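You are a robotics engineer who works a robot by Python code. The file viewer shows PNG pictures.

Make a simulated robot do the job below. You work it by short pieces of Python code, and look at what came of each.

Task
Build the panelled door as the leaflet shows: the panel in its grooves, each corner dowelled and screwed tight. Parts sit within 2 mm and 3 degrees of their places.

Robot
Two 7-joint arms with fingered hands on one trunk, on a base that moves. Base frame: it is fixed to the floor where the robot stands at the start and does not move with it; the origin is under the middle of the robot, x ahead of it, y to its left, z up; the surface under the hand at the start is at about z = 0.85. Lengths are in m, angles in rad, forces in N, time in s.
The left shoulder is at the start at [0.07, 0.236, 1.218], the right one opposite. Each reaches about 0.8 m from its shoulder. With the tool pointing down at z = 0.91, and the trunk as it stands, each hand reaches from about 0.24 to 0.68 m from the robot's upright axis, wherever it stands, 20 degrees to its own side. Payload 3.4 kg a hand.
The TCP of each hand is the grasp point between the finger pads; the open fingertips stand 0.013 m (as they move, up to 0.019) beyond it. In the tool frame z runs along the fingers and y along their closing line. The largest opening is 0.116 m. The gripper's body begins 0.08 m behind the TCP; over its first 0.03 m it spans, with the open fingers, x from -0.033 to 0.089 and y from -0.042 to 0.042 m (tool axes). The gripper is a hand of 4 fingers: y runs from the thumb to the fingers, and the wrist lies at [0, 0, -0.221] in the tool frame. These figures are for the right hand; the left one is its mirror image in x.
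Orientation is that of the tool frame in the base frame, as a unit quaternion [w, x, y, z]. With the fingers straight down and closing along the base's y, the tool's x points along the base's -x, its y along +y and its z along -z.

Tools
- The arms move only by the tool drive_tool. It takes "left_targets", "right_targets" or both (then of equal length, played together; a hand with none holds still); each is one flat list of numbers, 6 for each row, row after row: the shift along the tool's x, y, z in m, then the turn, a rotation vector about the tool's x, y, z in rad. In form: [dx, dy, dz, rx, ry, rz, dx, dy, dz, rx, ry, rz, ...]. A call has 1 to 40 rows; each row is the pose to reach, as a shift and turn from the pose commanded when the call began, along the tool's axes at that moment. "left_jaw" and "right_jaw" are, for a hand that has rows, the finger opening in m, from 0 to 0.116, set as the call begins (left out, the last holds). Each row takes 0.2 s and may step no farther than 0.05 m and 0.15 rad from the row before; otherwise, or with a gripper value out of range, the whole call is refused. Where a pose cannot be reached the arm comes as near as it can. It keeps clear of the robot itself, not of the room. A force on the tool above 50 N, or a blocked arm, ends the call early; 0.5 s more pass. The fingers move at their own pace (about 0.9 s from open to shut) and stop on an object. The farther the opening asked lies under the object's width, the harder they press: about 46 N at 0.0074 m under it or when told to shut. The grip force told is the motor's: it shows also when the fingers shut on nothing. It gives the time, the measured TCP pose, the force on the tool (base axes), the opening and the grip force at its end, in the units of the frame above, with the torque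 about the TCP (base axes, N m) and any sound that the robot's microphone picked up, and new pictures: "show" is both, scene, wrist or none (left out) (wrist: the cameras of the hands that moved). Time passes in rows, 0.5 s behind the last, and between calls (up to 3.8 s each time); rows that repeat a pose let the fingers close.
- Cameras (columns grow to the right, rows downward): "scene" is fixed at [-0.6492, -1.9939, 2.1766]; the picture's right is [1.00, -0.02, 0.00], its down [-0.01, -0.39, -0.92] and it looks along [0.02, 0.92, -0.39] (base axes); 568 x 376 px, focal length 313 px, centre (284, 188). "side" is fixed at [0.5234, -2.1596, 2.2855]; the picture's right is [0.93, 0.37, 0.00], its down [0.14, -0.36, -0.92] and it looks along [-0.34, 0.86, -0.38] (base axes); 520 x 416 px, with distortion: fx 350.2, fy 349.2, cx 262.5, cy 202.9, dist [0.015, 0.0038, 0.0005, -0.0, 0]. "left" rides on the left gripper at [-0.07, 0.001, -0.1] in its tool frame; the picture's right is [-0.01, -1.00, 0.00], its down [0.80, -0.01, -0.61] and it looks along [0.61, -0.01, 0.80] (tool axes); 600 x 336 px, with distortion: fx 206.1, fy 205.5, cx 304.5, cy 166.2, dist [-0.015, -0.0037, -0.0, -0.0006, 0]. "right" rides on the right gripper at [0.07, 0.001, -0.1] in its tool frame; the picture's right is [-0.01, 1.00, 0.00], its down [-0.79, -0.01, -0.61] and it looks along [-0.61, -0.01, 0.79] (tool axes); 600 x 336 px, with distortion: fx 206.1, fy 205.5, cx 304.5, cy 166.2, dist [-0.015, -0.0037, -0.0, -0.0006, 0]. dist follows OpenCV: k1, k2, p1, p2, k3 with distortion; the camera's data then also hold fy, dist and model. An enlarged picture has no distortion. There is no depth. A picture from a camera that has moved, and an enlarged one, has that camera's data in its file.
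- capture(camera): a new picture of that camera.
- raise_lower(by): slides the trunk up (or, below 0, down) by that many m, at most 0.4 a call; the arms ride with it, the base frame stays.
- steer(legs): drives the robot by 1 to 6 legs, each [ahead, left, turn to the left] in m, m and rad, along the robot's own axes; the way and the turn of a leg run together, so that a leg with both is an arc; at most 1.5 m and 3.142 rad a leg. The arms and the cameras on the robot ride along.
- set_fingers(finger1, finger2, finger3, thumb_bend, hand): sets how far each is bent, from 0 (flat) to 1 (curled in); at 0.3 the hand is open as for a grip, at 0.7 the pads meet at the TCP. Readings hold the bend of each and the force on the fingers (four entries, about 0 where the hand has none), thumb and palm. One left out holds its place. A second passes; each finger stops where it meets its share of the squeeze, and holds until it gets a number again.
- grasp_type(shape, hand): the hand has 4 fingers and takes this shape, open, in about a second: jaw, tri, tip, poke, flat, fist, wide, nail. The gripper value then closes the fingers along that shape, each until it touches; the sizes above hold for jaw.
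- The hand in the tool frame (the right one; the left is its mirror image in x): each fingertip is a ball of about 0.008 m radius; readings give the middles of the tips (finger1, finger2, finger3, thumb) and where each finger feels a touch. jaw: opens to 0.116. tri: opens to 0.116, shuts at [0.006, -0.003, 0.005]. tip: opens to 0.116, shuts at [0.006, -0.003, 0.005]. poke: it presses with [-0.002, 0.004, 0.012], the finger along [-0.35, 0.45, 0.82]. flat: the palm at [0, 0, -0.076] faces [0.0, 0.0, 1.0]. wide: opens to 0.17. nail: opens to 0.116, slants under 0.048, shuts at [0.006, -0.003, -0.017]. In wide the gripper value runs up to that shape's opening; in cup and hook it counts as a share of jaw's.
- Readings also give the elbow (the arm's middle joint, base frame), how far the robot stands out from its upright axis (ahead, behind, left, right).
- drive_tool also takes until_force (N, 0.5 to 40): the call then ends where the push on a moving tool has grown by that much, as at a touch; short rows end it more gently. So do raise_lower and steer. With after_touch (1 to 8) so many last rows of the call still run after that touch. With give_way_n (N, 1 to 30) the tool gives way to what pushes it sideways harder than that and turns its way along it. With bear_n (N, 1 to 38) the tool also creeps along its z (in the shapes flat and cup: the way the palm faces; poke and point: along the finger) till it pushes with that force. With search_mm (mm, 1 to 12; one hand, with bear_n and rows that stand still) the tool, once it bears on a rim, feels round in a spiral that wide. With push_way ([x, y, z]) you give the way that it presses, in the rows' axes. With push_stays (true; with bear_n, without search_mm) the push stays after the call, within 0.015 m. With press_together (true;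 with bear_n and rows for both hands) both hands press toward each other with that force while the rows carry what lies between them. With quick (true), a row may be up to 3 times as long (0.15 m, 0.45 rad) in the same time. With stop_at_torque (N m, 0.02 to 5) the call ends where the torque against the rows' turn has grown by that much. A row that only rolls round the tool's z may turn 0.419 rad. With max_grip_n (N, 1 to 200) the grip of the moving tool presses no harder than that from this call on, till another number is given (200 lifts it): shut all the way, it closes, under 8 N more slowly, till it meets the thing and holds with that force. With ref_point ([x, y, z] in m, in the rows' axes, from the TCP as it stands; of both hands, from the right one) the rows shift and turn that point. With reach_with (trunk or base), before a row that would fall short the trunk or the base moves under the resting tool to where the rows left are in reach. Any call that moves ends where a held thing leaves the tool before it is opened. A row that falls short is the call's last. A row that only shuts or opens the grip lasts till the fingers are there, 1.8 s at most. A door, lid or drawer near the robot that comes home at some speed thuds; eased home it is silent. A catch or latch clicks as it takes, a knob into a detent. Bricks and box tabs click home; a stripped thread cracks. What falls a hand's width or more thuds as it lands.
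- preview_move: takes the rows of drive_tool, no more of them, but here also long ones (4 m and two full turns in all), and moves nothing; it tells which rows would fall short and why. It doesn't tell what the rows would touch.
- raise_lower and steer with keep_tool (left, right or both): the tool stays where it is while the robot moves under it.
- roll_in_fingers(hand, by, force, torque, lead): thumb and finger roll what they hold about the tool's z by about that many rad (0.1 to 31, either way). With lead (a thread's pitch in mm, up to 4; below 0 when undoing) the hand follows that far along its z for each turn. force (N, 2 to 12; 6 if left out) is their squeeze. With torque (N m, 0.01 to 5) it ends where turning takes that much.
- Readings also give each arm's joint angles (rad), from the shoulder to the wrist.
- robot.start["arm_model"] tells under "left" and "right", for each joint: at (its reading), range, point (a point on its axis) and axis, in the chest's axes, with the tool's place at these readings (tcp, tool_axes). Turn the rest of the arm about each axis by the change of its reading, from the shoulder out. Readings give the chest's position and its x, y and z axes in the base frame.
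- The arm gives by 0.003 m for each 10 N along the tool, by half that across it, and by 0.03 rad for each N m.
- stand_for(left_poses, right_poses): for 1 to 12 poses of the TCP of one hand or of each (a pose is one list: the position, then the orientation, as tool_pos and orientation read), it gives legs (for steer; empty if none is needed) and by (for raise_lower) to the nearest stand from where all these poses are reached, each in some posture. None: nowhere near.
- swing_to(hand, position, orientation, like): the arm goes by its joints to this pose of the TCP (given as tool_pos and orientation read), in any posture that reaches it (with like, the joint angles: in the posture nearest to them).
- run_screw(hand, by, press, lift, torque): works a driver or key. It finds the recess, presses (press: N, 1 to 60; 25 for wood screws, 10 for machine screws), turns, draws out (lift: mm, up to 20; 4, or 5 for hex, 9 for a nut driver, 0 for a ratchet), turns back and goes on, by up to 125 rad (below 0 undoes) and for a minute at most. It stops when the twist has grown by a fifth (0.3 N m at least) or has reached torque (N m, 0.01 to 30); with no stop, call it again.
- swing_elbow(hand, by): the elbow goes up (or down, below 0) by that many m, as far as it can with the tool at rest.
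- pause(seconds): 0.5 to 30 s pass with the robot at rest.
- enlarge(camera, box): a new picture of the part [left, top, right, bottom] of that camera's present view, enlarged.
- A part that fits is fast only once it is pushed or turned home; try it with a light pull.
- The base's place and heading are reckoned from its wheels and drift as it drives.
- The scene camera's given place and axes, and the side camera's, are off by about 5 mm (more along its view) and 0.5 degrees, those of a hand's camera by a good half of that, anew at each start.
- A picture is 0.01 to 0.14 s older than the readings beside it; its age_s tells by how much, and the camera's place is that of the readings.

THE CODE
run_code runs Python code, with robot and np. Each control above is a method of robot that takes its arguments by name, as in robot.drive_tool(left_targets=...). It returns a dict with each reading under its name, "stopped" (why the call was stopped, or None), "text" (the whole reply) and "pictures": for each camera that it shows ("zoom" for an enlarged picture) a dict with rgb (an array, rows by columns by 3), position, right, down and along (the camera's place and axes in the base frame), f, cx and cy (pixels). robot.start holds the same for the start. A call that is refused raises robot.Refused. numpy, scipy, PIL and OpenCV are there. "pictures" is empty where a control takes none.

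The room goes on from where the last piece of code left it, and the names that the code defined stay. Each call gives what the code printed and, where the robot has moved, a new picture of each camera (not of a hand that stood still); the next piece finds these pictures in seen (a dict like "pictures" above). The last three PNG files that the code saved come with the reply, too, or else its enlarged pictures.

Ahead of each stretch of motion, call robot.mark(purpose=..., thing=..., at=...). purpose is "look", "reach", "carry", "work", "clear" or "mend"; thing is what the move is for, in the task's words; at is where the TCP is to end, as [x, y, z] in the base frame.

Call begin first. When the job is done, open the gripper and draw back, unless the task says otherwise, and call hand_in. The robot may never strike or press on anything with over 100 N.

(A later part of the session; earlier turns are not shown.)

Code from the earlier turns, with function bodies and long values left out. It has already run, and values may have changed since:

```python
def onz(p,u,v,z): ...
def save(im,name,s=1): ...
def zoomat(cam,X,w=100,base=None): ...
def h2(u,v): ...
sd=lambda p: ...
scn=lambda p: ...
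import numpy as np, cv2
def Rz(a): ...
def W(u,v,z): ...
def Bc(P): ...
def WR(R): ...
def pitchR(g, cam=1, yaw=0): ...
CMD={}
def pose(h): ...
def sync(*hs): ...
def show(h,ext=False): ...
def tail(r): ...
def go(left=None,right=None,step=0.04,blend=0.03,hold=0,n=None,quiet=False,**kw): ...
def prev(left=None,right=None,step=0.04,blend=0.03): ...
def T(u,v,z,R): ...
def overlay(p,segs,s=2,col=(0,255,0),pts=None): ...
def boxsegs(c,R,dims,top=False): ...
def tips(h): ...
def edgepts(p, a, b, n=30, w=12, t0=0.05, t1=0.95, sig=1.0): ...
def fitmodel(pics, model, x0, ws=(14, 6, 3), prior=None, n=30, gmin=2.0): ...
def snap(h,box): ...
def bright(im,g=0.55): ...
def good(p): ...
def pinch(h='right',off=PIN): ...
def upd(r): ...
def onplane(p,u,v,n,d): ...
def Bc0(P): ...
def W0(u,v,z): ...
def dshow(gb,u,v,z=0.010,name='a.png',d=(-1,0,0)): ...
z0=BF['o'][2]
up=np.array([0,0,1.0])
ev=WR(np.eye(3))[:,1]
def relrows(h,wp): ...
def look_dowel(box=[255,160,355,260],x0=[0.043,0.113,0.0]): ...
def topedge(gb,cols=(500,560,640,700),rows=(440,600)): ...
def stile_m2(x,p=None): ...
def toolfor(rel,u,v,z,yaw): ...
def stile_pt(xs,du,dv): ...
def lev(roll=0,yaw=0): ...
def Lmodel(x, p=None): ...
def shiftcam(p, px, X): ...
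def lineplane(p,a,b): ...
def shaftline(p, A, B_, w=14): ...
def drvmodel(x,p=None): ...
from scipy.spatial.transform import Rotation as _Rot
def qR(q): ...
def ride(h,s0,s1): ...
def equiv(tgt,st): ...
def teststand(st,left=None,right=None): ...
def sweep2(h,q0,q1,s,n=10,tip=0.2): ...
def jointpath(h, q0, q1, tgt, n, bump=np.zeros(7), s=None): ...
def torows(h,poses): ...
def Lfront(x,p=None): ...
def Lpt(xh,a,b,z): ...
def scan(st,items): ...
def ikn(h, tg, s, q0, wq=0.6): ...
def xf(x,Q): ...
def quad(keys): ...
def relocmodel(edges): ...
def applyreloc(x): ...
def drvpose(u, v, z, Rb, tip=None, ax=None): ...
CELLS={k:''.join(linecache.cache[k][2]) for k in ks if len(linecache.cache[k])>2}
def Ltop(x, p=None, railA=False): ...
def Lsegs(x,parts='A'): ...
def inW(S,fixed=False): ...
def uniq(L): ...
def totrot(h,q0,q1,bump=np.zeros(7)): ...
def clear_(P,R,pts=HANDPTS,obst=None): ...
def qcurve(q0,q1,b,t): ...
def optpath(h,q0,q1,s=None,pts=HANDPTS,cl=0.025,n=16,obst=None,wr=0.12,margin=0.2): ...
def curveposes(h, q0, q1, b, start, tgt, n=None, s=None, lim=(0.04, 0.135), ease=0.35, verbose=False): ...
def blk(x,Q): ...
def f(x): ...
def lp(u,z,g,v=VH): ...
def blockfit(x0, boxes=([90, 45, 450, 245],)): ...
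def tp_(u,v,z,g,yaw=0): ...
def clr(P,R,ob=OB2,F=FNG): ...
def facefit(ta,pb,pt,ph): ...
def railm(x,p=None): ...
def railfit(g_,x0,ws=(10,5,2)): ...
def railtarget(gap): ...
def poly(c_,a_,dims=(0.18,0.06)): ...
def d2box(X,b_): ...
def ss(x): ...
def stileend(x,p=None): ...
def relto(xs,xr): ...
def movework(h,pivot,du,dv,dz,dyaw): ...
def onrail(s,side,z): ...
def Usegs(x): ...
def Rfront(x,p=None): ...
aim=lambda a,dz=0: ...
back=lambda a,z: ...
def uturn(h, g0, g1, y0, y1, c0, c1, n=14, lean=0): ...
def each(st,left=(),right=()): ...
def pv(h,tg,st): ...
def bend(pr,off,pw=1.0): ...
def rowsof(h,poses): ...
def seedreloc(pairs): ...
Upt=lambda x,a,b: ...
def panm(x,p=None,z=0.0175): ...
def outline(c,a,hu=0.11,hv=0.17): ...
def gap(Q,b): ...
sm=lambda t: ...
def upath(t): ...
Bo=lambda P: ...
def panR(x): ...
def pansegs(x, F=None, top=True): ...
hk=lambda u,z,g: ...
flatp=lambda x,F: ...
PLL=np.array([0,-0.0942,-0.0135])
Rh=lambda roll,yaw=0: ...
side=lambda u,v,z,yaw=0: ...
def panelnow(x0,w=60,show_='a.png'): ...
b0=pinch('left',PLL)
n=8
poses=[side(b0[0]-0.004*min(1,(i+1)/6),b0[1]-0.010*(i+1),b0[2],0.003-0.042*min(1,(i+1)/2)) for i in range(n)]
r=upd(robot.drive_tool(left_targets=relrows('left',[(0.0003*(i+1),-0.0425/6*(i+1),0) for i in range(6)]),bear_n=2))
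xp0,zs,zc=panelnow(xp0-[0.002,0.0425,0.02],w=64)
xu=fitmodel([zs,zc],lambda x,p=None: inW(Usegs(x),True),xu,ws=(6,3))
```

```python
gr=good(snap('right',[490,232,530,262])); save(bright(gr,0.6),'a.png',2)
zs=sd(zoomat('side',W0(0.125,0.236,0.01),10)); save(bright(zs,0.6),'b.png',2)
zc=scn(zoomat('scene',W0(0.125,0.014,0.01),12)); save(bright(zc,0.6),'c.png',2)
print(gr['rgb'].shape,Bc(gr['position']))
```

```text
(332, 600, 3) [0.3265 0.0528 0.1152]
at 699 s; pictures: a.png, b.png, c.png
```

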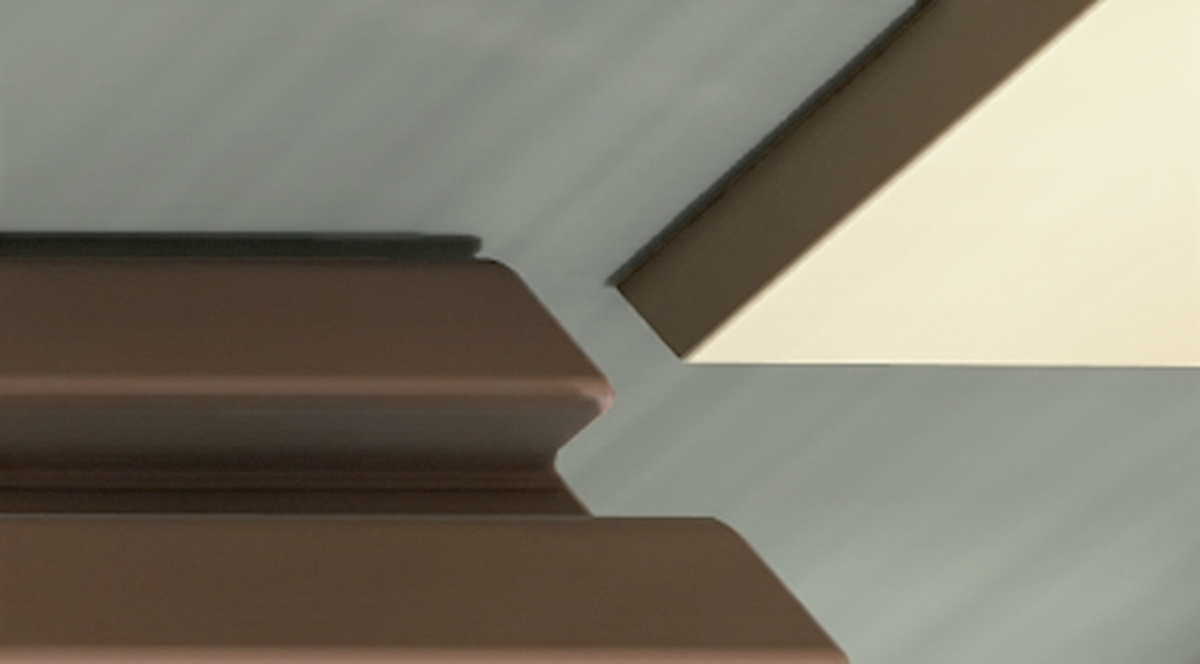

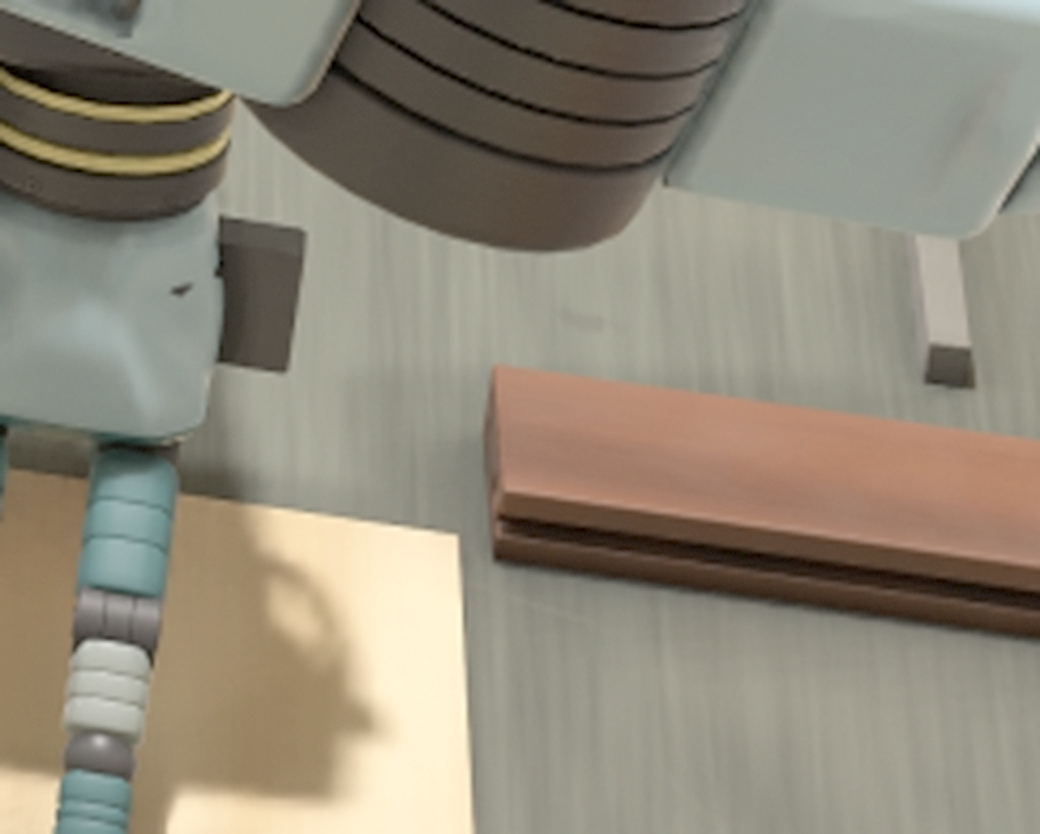

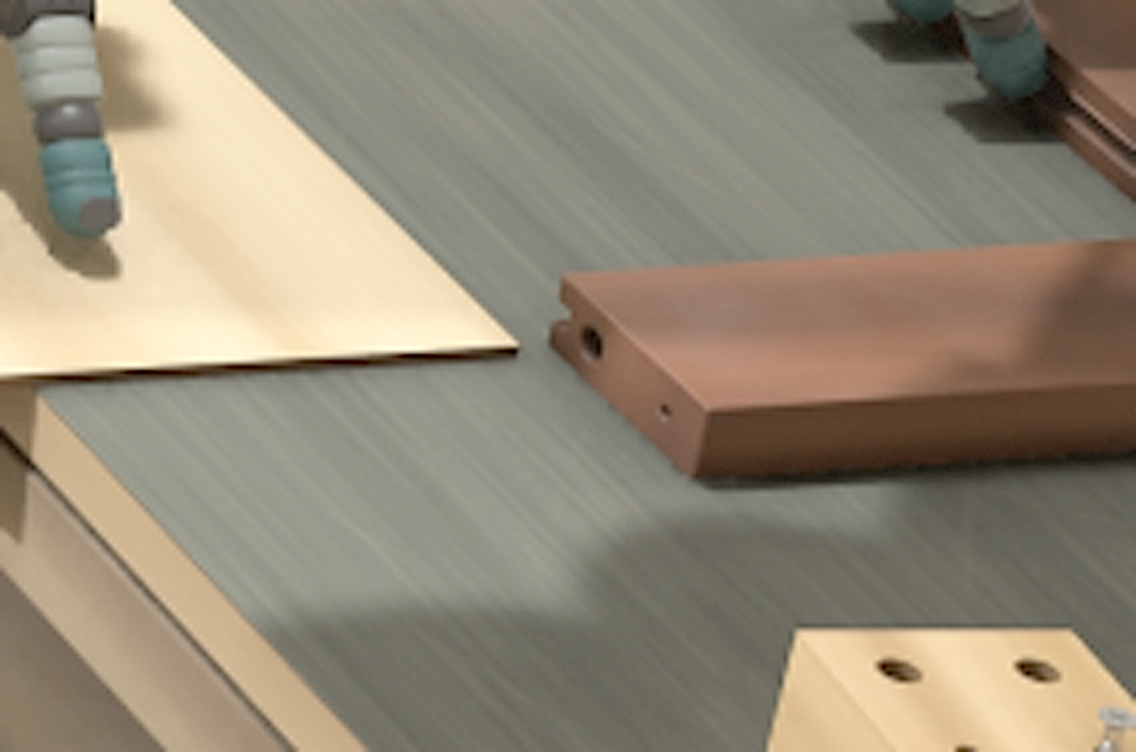

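```python
pb=Bc(onz(gr,*h2(617,287),z0)); print('panel corner',pb)
n_=ev; vp=W(*pb)@WR(np.eye(3))[:,1]; nv=WR(np.eye(3))[:,1]; nu=WR(np.eye(3))[:,0]
print('panel top',Bc(onplane(gr,*h2(683,361),nv,vp)))
rb=Bc(onz(gr,*h2(506,260),z0)); rt=Bc(onz(gr,*h2(850,657),z0+0.02)); print('rail bottom',rb,'top',rt)
vr=W(*rb)@nv
for px in [(616,391),(727,519),(850,657)]: print(Bc(onplane(gr,*h2(*px),nv,vr)))
print('groove back',Bc(onplane(gr,*h2(553,466),nu,W(*rb)@nu)),Bc(onz(gr,*h2(553,466),z0+0.007)))
zs=sd(zoomat('side',W0(0.11,0.12,0.01),56)); zc=scn(zoomat('scene',W0(0.11,0.12,0.01),64))
def Umouth(x):
    # x: mouth centre u,v, yaw
    R_=Rz(x[2]); f=lambda a,b,z: np.array([x[0],x[1],0])+R_@np.array([a,b,z]); S=[]
    for s in (1,-1): S+=[(f(0,s*0.11,0.02),f(0.15,s*0.11,0.02)),(f(0,s*0.17,0.02),f(0.15,s*0.17,0.02)),(f(0,s*0.112,0.02),f(0,s*0.168,0.02))]
    return S
for pic in (zs,zc):
    a=fitmodel([pic],lambda x,p=None: inW(Umouth(x),True),np.array([0.1286,0.1256,0.014]),ws=(6,3,2)); b_=fitmodel([pic],lambda x,p=None: flatp(x,W0),xp0,ws=(6,3,2))
    lead=b_[:2]+Rz(b_[2])[:2,:2]@[0.095,0]; print('lead - mouth',((lead-a[:2])*1000).round(1),'yaw diff',(b_[2]-a[2]).round(4))
```

```text
panel corner [0.1152 0.2374 0.    ]
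panel top [0.1152 0.2374 0.0038]
rail bottom [0.1219 0.2352 0.    ] top [0.1238 0.2336 0.02  ]
[0.1221 0.2352 0.0067]
[0.1221 0.2352 0.0128]
[0.122  0.2352 0.0191]
groove back [0.1219 0.2409 0.0071] [0.1216 0.2411 0.007 ]
fit [0.1282 0.1244 0.0138] n 159 inl 155 med 0.26
fit [0.0242 0.1241 0.0035] n 107 inl 106 med 0.13
lead - mouth [-9.   0.1] yaw diff -0.0104
fit [0.1295 0.1256 0.0153] n 141 inl 119 med 0.46
fit [ 0.0264  0.1254 -0.0016] n 116 inl 113 med 0.12
lead - mouth [-8.  -0.4] yaw diff -0.0169
at 699 s; pictures: 1280_zoom.png, 1282_zoom.png
```

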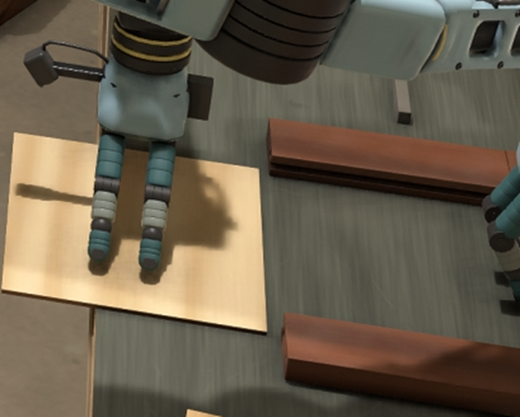

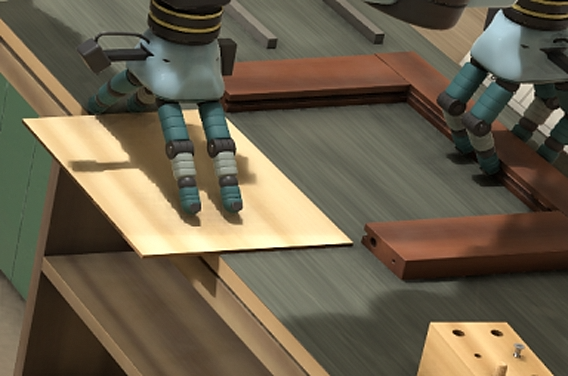

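```python
def edgev(pic,u0,u1,v,z,yaw,F=W0,ws=(8,4,2)):
    um=0.125
    m=lambda x,p=None: [(F(u0,x[0]+x[1]*(u0-um),z),F(u1,x[0]+x[1]*(u1-um),z))]
    import io,contextlib
    with contextlib.redirect_stdout(io.StringIO()): x=fitmodel([pic],m,np.array([v,yaw]),ws=ws)
    return x
for cam,f,w in (('side',sd,34),('scene',scn,38)):
    pl_=f(zoomat(cam,W0(0.15,0.25,0.01),w)); pr_=f(zoomat(cam,W0(0.13,0.0,0.01),w))
    o={'panL':edgev(pl_,0.06,0.115,0.2405,0.004,0.004),'panR':edgev(pr_,0.02,0.115,0.0105,0.004,0.004),'inL':edgev(pl_,0.135,0.25,0.2355,0.02,0.014),'outL':edgev(pl_,0.135,0.25,0.2955,0.02,0.014),'inR':edgev(pr_,0.135,0.24,0.0155,0.02,0.014),'outR':edgev(pr_,0.135,0.24,-0.0445,0.02,0.014)}
    print(cam,{k:(round(v[0]*1000,1),round(v[1],3)) for k,v in o.items()})
    if cam=='side': save(bright(pl_,0.7),'a.png',2); save(bright(pr_,0.7),'b.png',2)
gl=good(snap('left',[0,0,600,336]))
def pw(x,p=None): return [(W(*a),W(*b)) for a,b in boxsegs(np.array([x[0],x[1],x[3]]),Rz(x[2]),(0.19,0.23,0.004),top=True)]
x4=fitmodel([gl],pw,np.r_[xp0,0.005],ws=(10,5,2))
```

```text
side {'panL': (np.float64(239.0), np.float64(-0.002)), 'panR': (np.float64(8.8), np.float64(-0.001)), 'inL': (np.float64(235.1), np.float64(0.01)), 'outL': (np.float64(294.2), np.float64(0.009)), 'inR': (np.float64(13.9), np.float64(0.01)), 'outR': (np.float64(-44.7), np.float64(0.006))}
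scene {'panL': (np.float64(233.7), np.float64(-0.259)), 'panR': (np.float64(10.0), np.float64(-0.003)), 'inL': (np.float64(237.4), np.float64(0.005)), 'outL': (np.float64(296.3), np.float64(0.008)), 'inR': (np.float64(15.2), np.float64(0.007)), 'outR': (np.float64(-43.6), np.float64(0.005))}
fit [0.021  0.1209 0.0006 0.0057] n 59 inl 56 med 0.1
at 699 s; pictures: a.png, b.png
```

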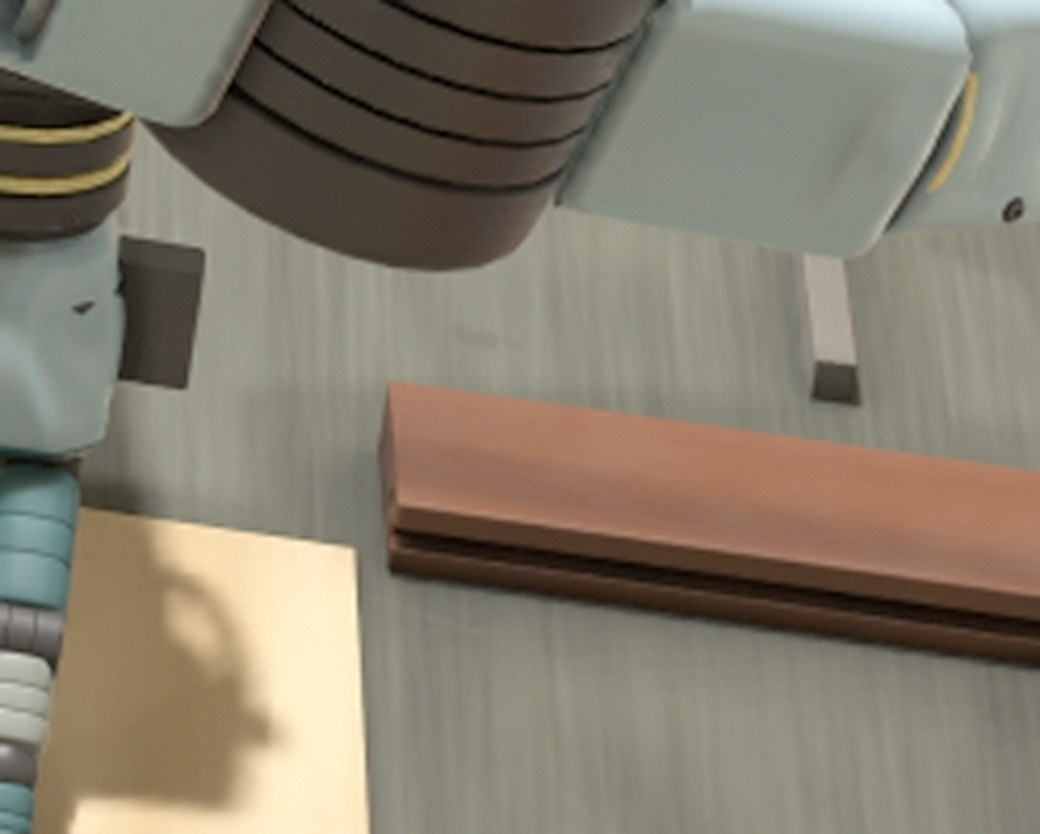

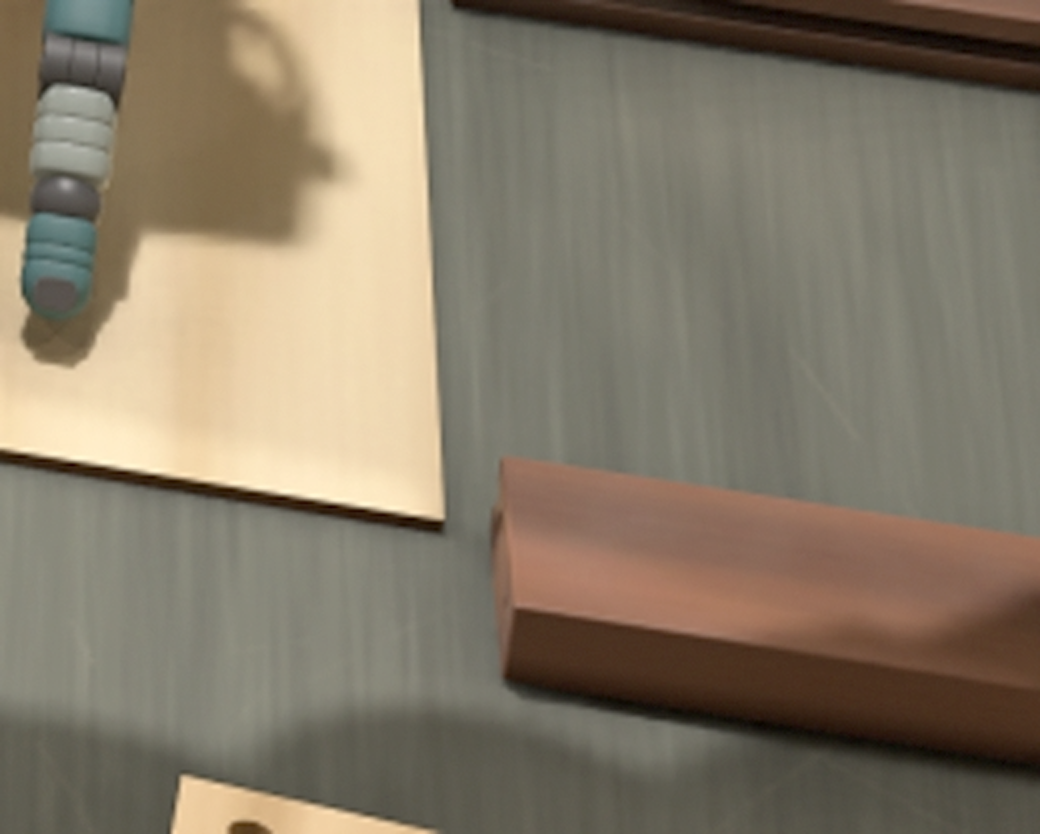

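```python
sync(); P,R=CMD['left']
wl=[(P+0.003*ev+0.004*up,R),(P+0.002*ev+0.014*up,R),T(-0.03,0.13,0.018,pitchR(0,1)),T(-0.0665,0.121,0.016,pitchR(0,1))]
wr=[movework('right',(0.1286,0.125),-0.005,-0.0012,0,-0.011)]
r=prev(left=wl+[T(-0.0665,0.121,-0.01,pitchR(0,1))],right=wr,step=0.02,blend=0.006); assert r['text'].startswith('every row is in reach')
robot.mark(purpose='reach',thing='rear edge of the panel',at=list(wl[-1][0]))
r=go(left=wl,right=wr,step=0.018,blend=0.006)
r=upd(robot.set_fingers(hand='left',finger1=0.3,thumb_bend=0.3)); sync('left'); show('left',1); print([Bc(t).round(4) for t in tips('left')])
zs=sd(zoomat('side',W0(0.04,0.10,0.02),56)); save(zs,'a.png',2)
gl=good(snap('left',[0,0,600,336])); x4=fitmodel([gl],pw,x4,ws=(10,5,2)); save(overlay(gl,pw(x4),2),'b.png')
gr=good(snap('right',[490,232,530,262])); save(bright(gr,0.6),'c.png',2)
```

```text
every row is in reach | left fingertips at the last pose, as now bent (base frame): [[0.353, 0.016, 0.874], [0.391, 0.02, 0.875], [0.372, 0.207, 0.874], [0.335, 0.204, 0.874]] | right fingertips at the last pose, as now bent (base frame): [[0.725, 0.127, 0.883], [0.721, 0.165, 0.882], [0.77, 0.17, 0.883], [0.774, 0.133, 0.883]]
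left B [-0.0654  0.1194  0.015 ] z [ 0.008 -0.002 -1.   ] x [1.    0.003 0.008] F [ 0.4 -0.4 -1. ] T [-0.03  0.03  0.03] w 0.1699 gf 0.1 q [ 0.79  0.01 -1.59  1.94  0.81 -1.8   0.17]
   err mm [ 1.1 -1.6 -1. ] rot [-0.002 -0.008  0.003]
right B [0.3221 0.1202 0.0144] z [ 0.011 -0.009 -1.   ] x [ 0.007 -1.     0.009] F [-0.2 -0.7 -0.2] T [-0.03 -0.2  -0.02] w 0.0353 gf 18.2 q [ 1.29  0.25 -1.53  0.86  1.37 -1.37 -2.41]
   err mm [ 1.  -0.5 -0.9] rot [-0.005 -0.007  0.003]
stopped: None | left joints allow a turn about the tool's z of: [3.491, -3.142] | right joints allow a turn about the tool's z of: [5.411, -0.524] | stops so far: 1, the hardest at 51 N
left B [-0.0653  0.1195  0.0149] z [ 0.008 -0.002 -1.   ] x [1.    0.003 0.008] F [-0.2 -0.4  0.4] T [-0.01 -0.01 -0.02] w 0.1207 gf 0.0 q [ 0.79  0.01 -1.59  1.94  0.81 -1.8   0.17]
   tips [[-0.0191, 0.0687, 0.0033], [0.0191, 0.0936, -0.0138], [0.0189, -0.0949, -0.0136], [-0.0182, -0.0658, 0.0044]] bend [0.27, 0.0, 0.0, 0.3] ff [0.2, 0.0, 0.0, 0.0, 0.1, 0.1]
[array([-0.0842,  0.0507,  0.0116]), array([-0.0461,  0.026 ,  0.0291]), array([-0.0468,  0.2145,  0.0284]), array([-0.0837,  0.1852,  0.0102])]
fit [0.0209 0.1222 0.0108 0.0039] n 58 inl 51 med 0.18
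Traceback (most recent call last):
  File "code306", line 11, in <module>
    gr=good(snap('right',[490,232,530,262])); save(bright(gr,0.6),'c.png',2)
  File "code40", line 2, in good
    def good(p): return cal(fused(p)) if p['hand'] in MOUNT else p
                        ~~~^^^^^^^^^^
  File "code37", line 6, in cal
    q=dict(p); C2=C@vr(x[:3]); q['right'],q['down'],q['along']=C2.T; q['position']=p['position']+C@x[3:6]; return q
                    ~~^^^^^^^
TypeError: 'numpy.float64' object is not callable
at 703 s; pictures: scene, right, left, side, a.png, b.png
```

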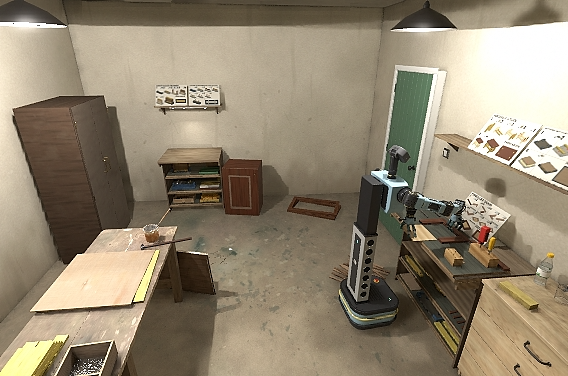

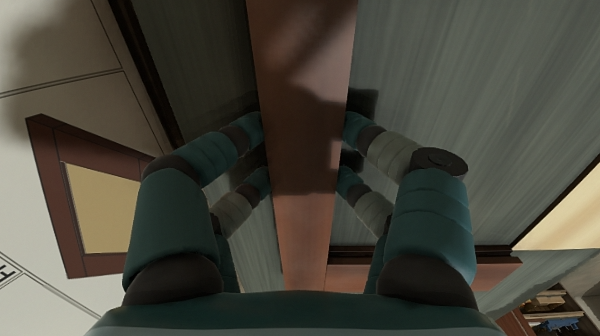

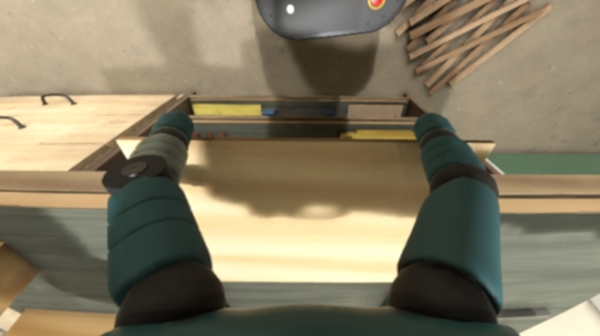

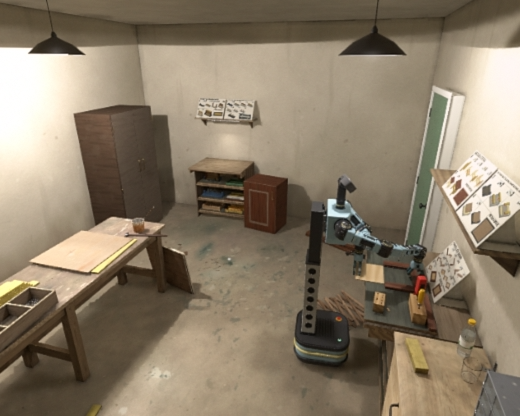

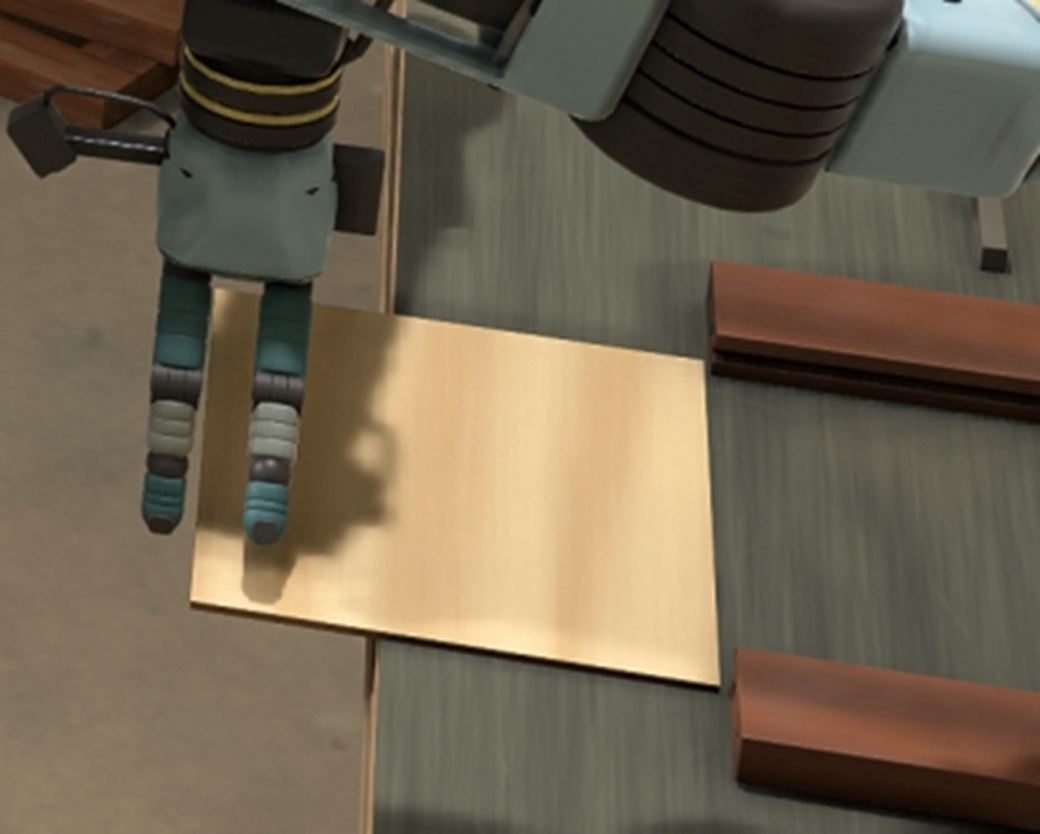

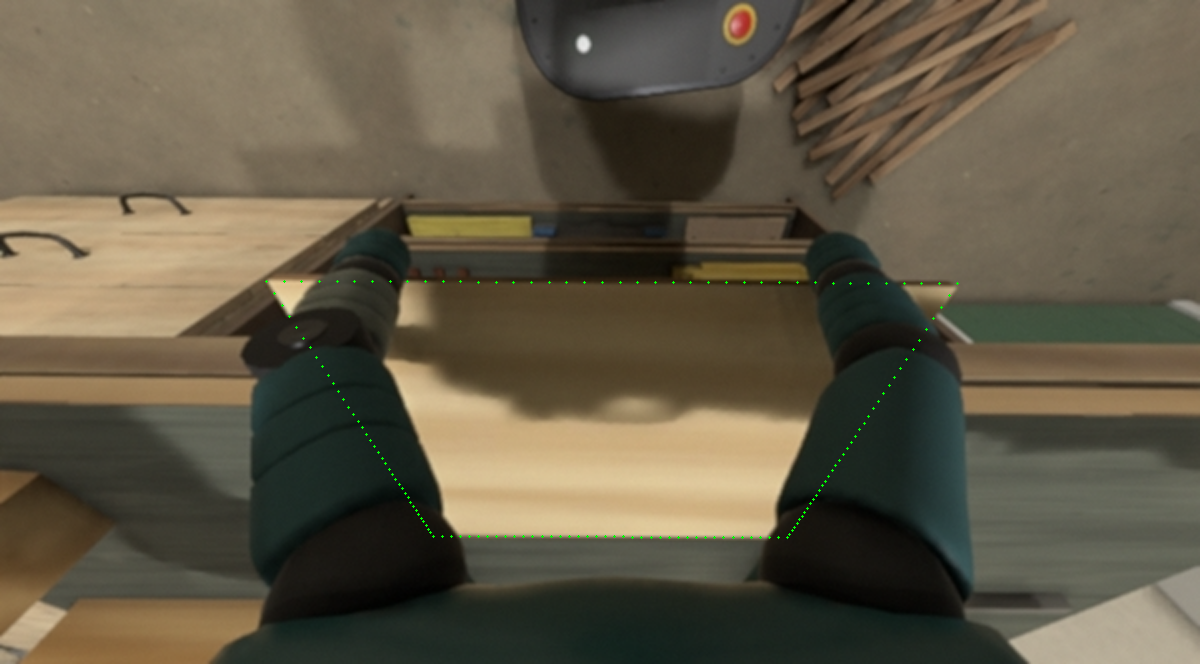

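```python
import re
allsrc='\n'.join((c if isinstance(c,str) else ''.join(c)) for c in CELLS.values())
names=set(re.findall(r'^def (\w+)',allsrc,re.M))|set(re.findall(r'(?:^|; )(\w+)=lambda',allsrc,re.M))
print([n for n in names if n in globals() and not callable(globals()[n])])
print(re.findall(r'.*\bdef vr\b.*|.*\bvr=lambda.*',allsrc))
def vr(v): return _Rot.from_rotvec(v).as_matrix()
def alignU():
    zs=sd(zoomat('side',W0(0.15,0.25,0.01),34)); zr=sd(zoomat('side',W0(0.13,0.0,0.01),34))
    o={'inL':edgev(zs,0.135,0.25,0.2345,0.02,0.004),'outL':edgev(zs,0.135,0.25,0.2935,0.02,0.004),'inR':edgev(zr,0.135,0.24,0.0135,0.02,0.004),'outR':edgev(zr,0.135,0.24,-0.0455,0.02,0.004)}
    print({k:(float(round(v[0]*1000,1)),float(round(v[1],3))) for k,v in o.items()},'centre',round(np.mean([v[0] for v in o.values()])*1000,1)); return zs,zr
zl_,zr_=alignU(); print(edgev(zl_,0.06,0.115,0.239,0.004,0.0),edgev(zr_,0.02,0.115,0.009,0.004,0.0))
gr=good(snap('right',[490,232,530,262])); save(bright(gr,0.6),'c.png',2)
```

```text
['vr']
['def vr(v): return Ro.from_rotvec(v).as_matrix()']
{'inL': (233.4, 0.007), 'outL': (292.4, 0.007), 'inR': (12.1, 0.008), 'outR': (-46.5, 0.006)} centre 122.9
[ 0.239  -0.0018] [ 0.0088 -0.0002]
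at 703 s; pictures: c.png
```

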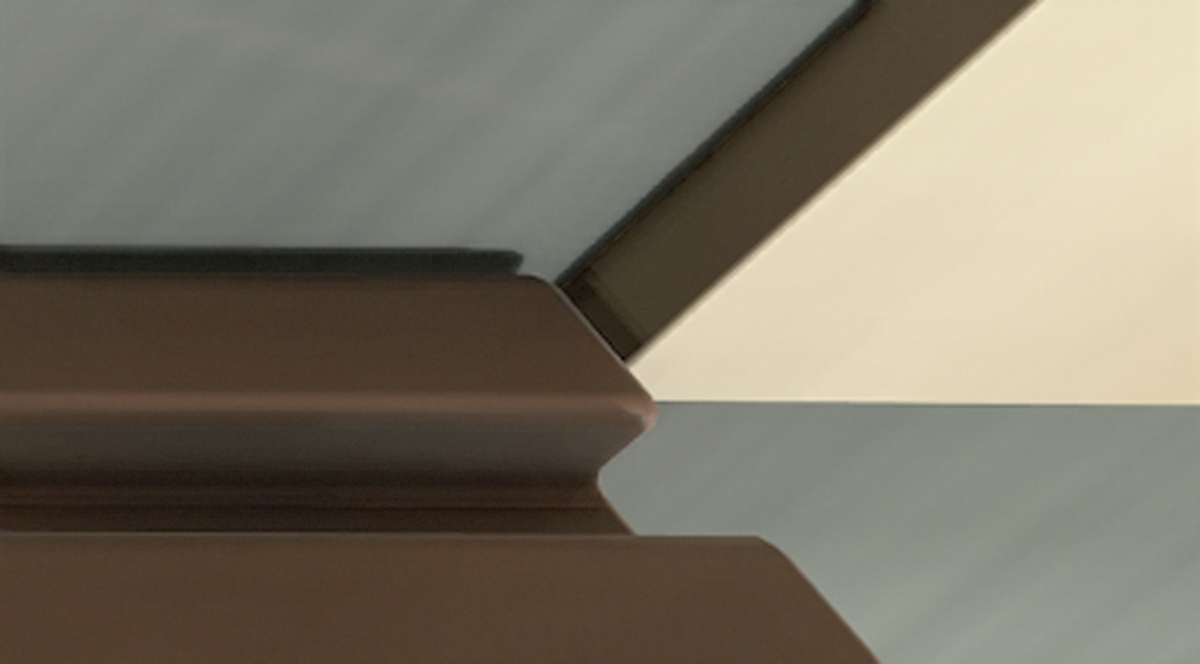

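```python
def leadz(v=0.239,show_='a.png'):
    # height of the panel's top at its leading edge, from the slope of its long edges in the side camera
    zs=sd(zoomat('side',W0(0.04,0.10,0.01),56))
    import io,contextlib
    def m(x,p=None):
        S=pansegs([x[0],0.1239,0.0,x[1],x[2]],W0); return S
    best=None
    for t in (0,0.03,0.06,0.09):
        with contextlib.redirect_stdout(io.StringIO()): x=fitmodel([zs],m,np.array([0.0242,0.002+0.024*t,-t]),ws=(6,3,2))
        sc=sum(len([o for o in edgepts(zs,a,b,n=30,w=1.5) if o[3]>3]) for a,b in m(x))
        if best is None or sc>best[0]: best=(sc,x)
    x=best[1]; save(overlay(zs,m(x),2),show_); print('centre u',x[0].round(4),'tilt',(-x[2]).round(4),'lead bottom z',(x[1]-0.002-0.095*x[2]).round(4),'by pivot',(-x[2]*(x[0]+0.095)).round(4)); return x
robot.mark(purpose='work',thing='rock the panel up to the grooves',at=list(pose('left')[0]-0.02*up))
r=upd(robot.drive_tool(left_targets=relrows('left',[(0,0,-0.005),(0,0,-0.010),(0.0003,0,-0.014),(0.0005,0,-0.0175)]))); sync('left'); show('left',1); print([Bc(t).round(4) for t in tips('left')])
xz=leadz()
gr=good(snap('right',[490,232,540,268])); save(bright(gr,0.6),'c.png',2)
```

```text
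left B [-0.0649  0.1206 -0.0024] z [ 0.008 -0.002 -1.   ] x [1.    0.003 0.008] F [-0.1 -0.1  0. ] T [-0.03 -0.03  0.02] w 0.1178 gf 0.1 q [ 0.78  0.02 -1.62  1.9   0.79 -1.76  0.15]
   tips [[-0.0197, 0.0671, 0.0046], [0.0191, 0.0936, -0.0138], [0.0189, -0.0949, -0.0136], [-0.0182, -0.0658, 0.0044]] bend [0.29, 0.0, 0.0, 0.3] ff [0.1, 0.0, 0.0, 0.0, 0.0, 0.0]
[array([-0.0844,  0.0534, -0.007 ]), array([-0.0457,  0.027 ,  0.0118]), array([-0.0464,  0.2155,  0.0111]), array([-0.0833,  0.1863, -0.0071])]
centre u 0.0242 tilt 0.0002 lead bottom z 0.0001 by pivot 0.0
at 705 s; pictures: scene, left, side, a.png, c.png
```

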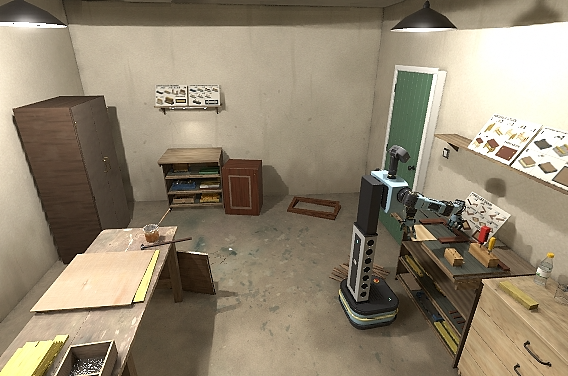

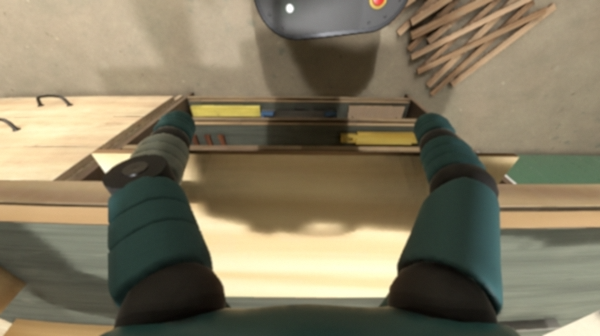

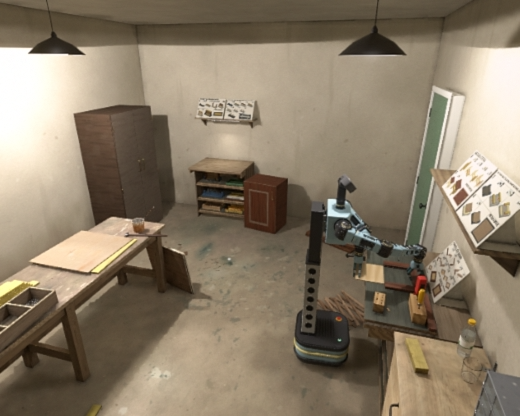

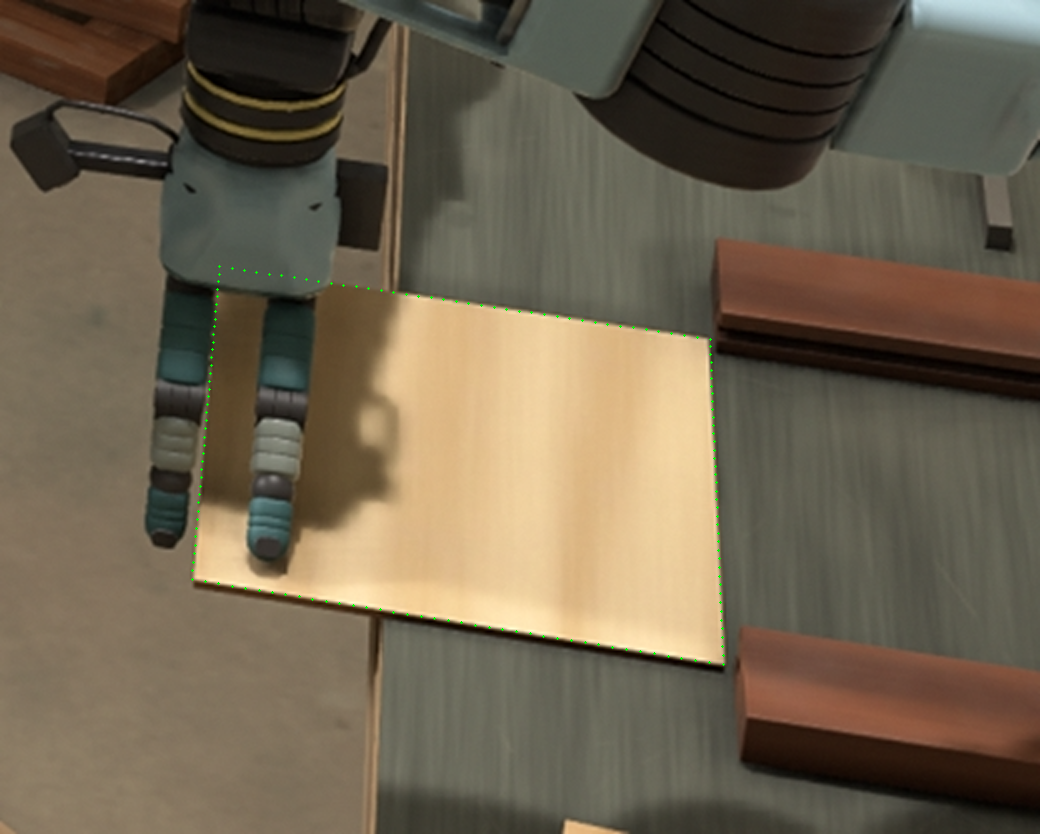

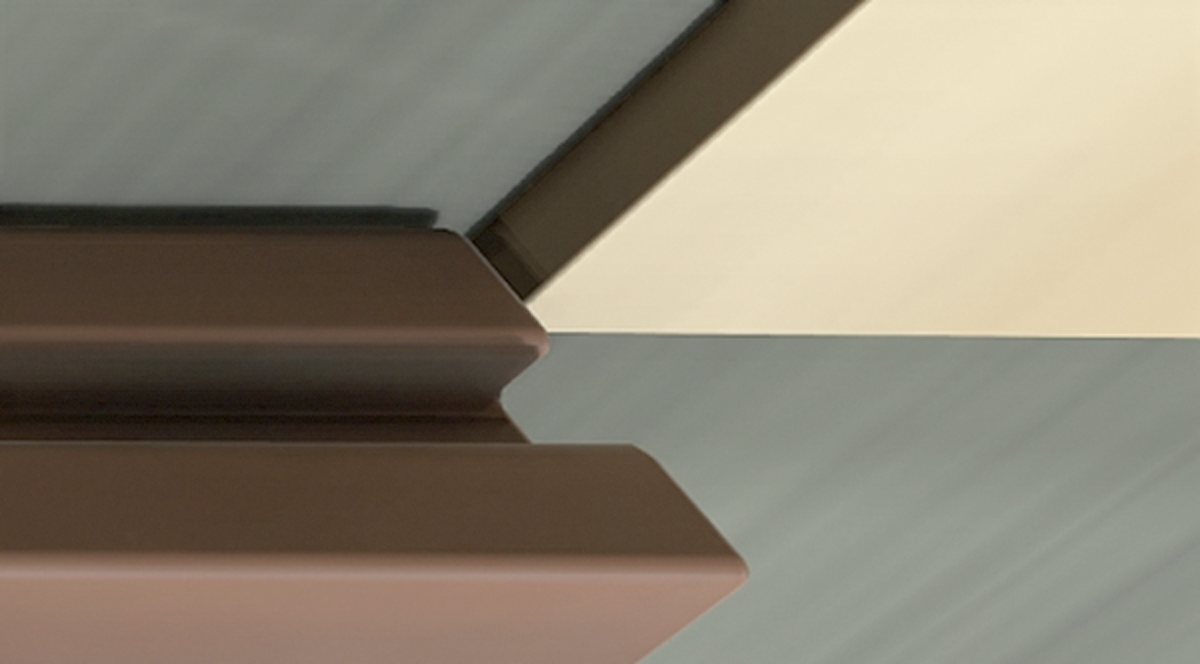

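```python
r=upd(robot.drive_tool(left_targets=relrows('left',[(0.0003,0,-0.002),(0.0006,0,-0.004)]))); sync('left'); show('left',1); print([Bc(t).round(4) for t in tips('left')])
xz=leadz()
gr=good(snap('right',[490,232,540,268])); save(bright(gr,0.6),'c.png',2)
```

```text
left B [-0.0643  0.1211 -0.005 ] z [ 0.008 -0.002 -1.   ] x [1.    0.003 0.008] F [-0.1  0.8  0.3] T [-0.02 -0.02 -0.02] w 0.1178 gf 1.0 q [ 0.78  0.02 -1.62  1.9   0.78 -1.75  0.14]
   tips [[-0.0197, 0.0671, 0.0046], [0.0191, 0.0936, -0.0138], [0.0189, -0.0949, -0.0136], [-0.0182, -0.0658, 0.0044]] bend [0.29, 0.0, 0.0, 0.3] ff [0.1, 0.5, 0.3, 0.0, 0.0, 0.0]
[array([-0.0838,  0.0539, -0.0096]), array([-0.045 ,  0.0276,  0.0092]), array([-0.0458,  0.2161,  0.0085]), array([-0.0826,  0.1868, -0.0097])]
centre u 0.0243 tilt 0.0323 lead bottom z 0.004 by pivot 0.0039
at 705 s; pictures: scene, left, side, a.png, c.png
```

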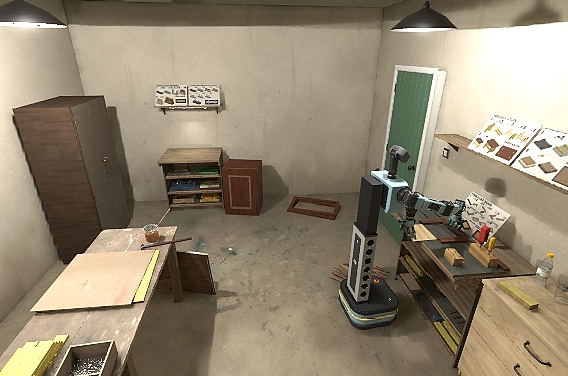

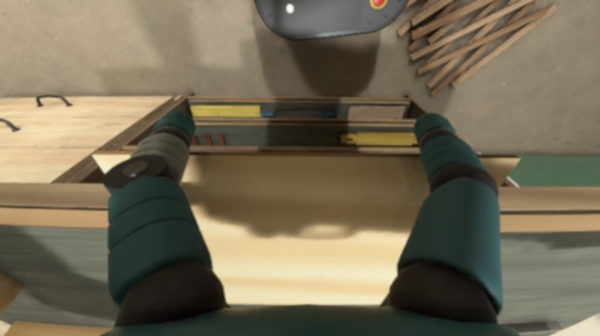

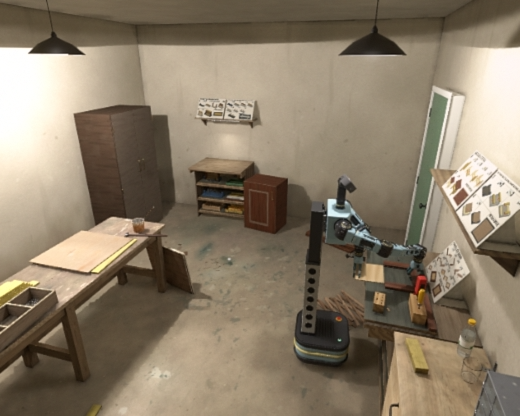

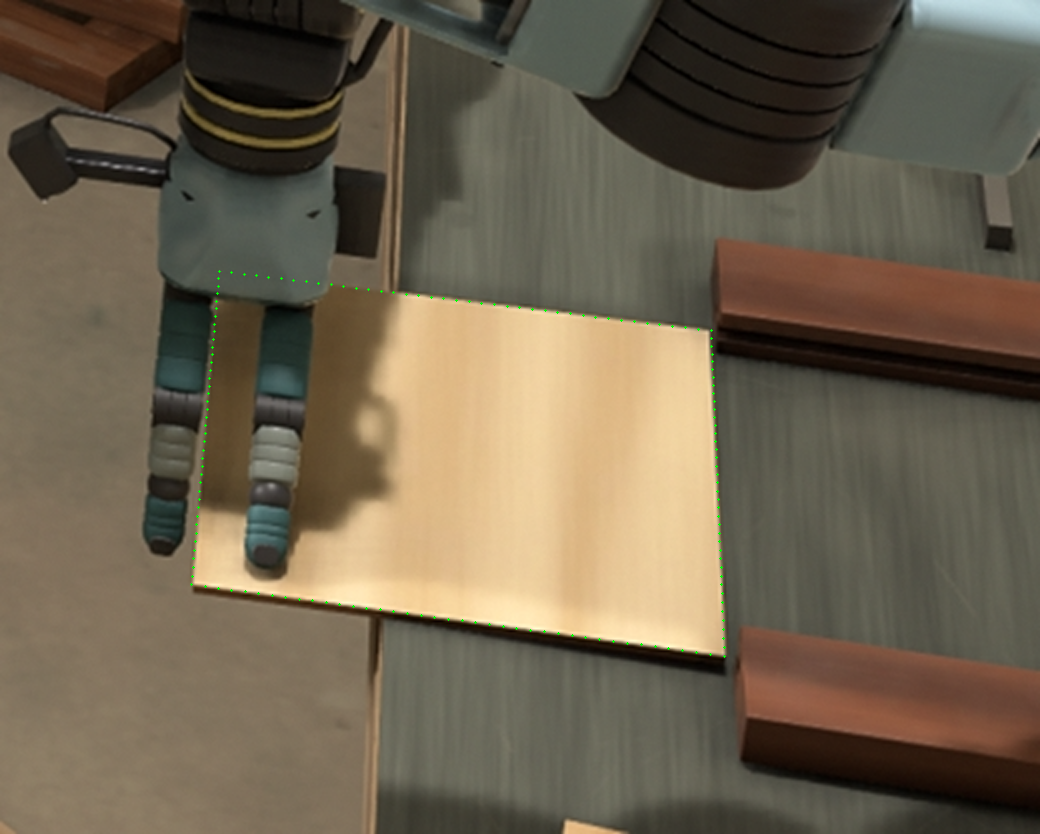

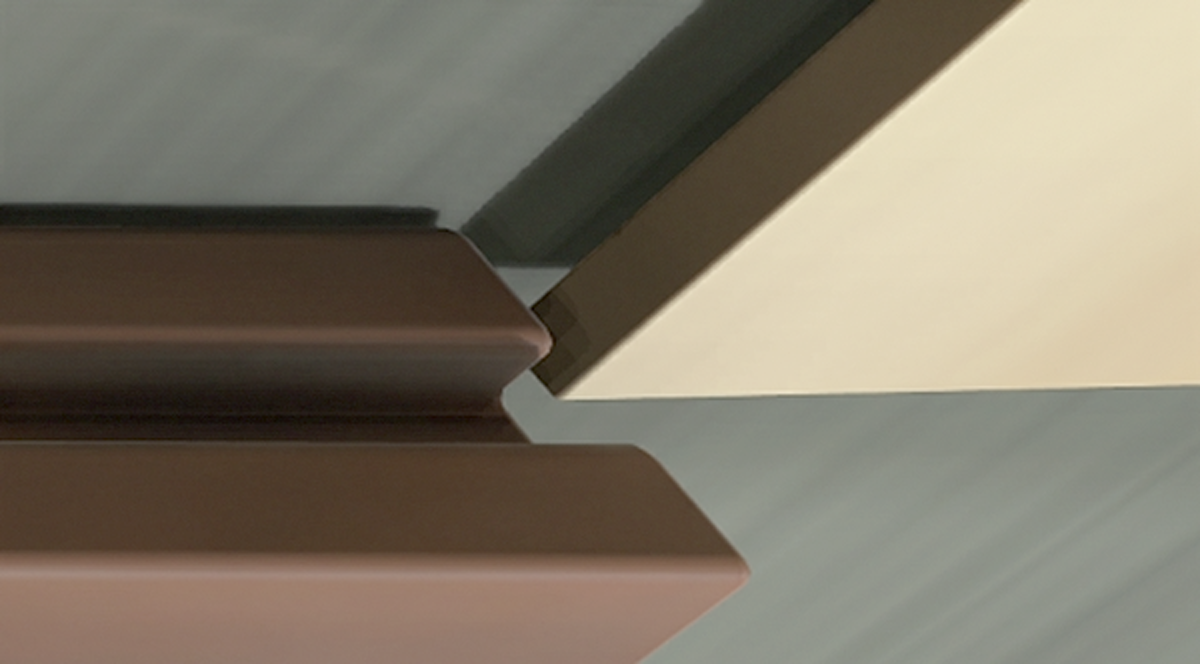

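```python
r=upd(robot.drive_tool(left_targets=relrows('left',[(0.0002,0,-0.0014)]))); sync('left'); show('left',1)
xz=leadz()
gr=good(snap('right',[490,232,540,268])); save(bright(gr,0.6),'c.png',2)
zc=scn(zoomat('scene',W0(0.125,0.014,0.01),12)); save(bright(zc,0.6),'b.png',2)
```

```text
left B [-0.0641  0.1211 -0.0074] z [ 0.006 -0.002 -1.   ] x [1.    0.003 0.006] F [-0.  -0.1  1.3] T [-0.02 -0.03  0.02] w 0.1178 gf 0.1 q [ 0.78  0.02 -1.62  1.89  0.78 -1.75  0.14]
   tips [[-0.0197, 0.0671, 0.0046], [0.0191, 0.0936, -0.0138], [0.0189, -0.0949, -0.0136], [-0.0182, -0.0658, 0.0044]] bend [0.29, 0.0, 0.0, 0.3] ff [0.1, 0.5, 0.5, 0.1, 0.1, 0.0]
centre u 0.0242 tilt 0.0566 lead bottom z 0.0069 by pivot 0.0068
at 706 s; pictures: scene, side, a.png, c.png, b.png
```

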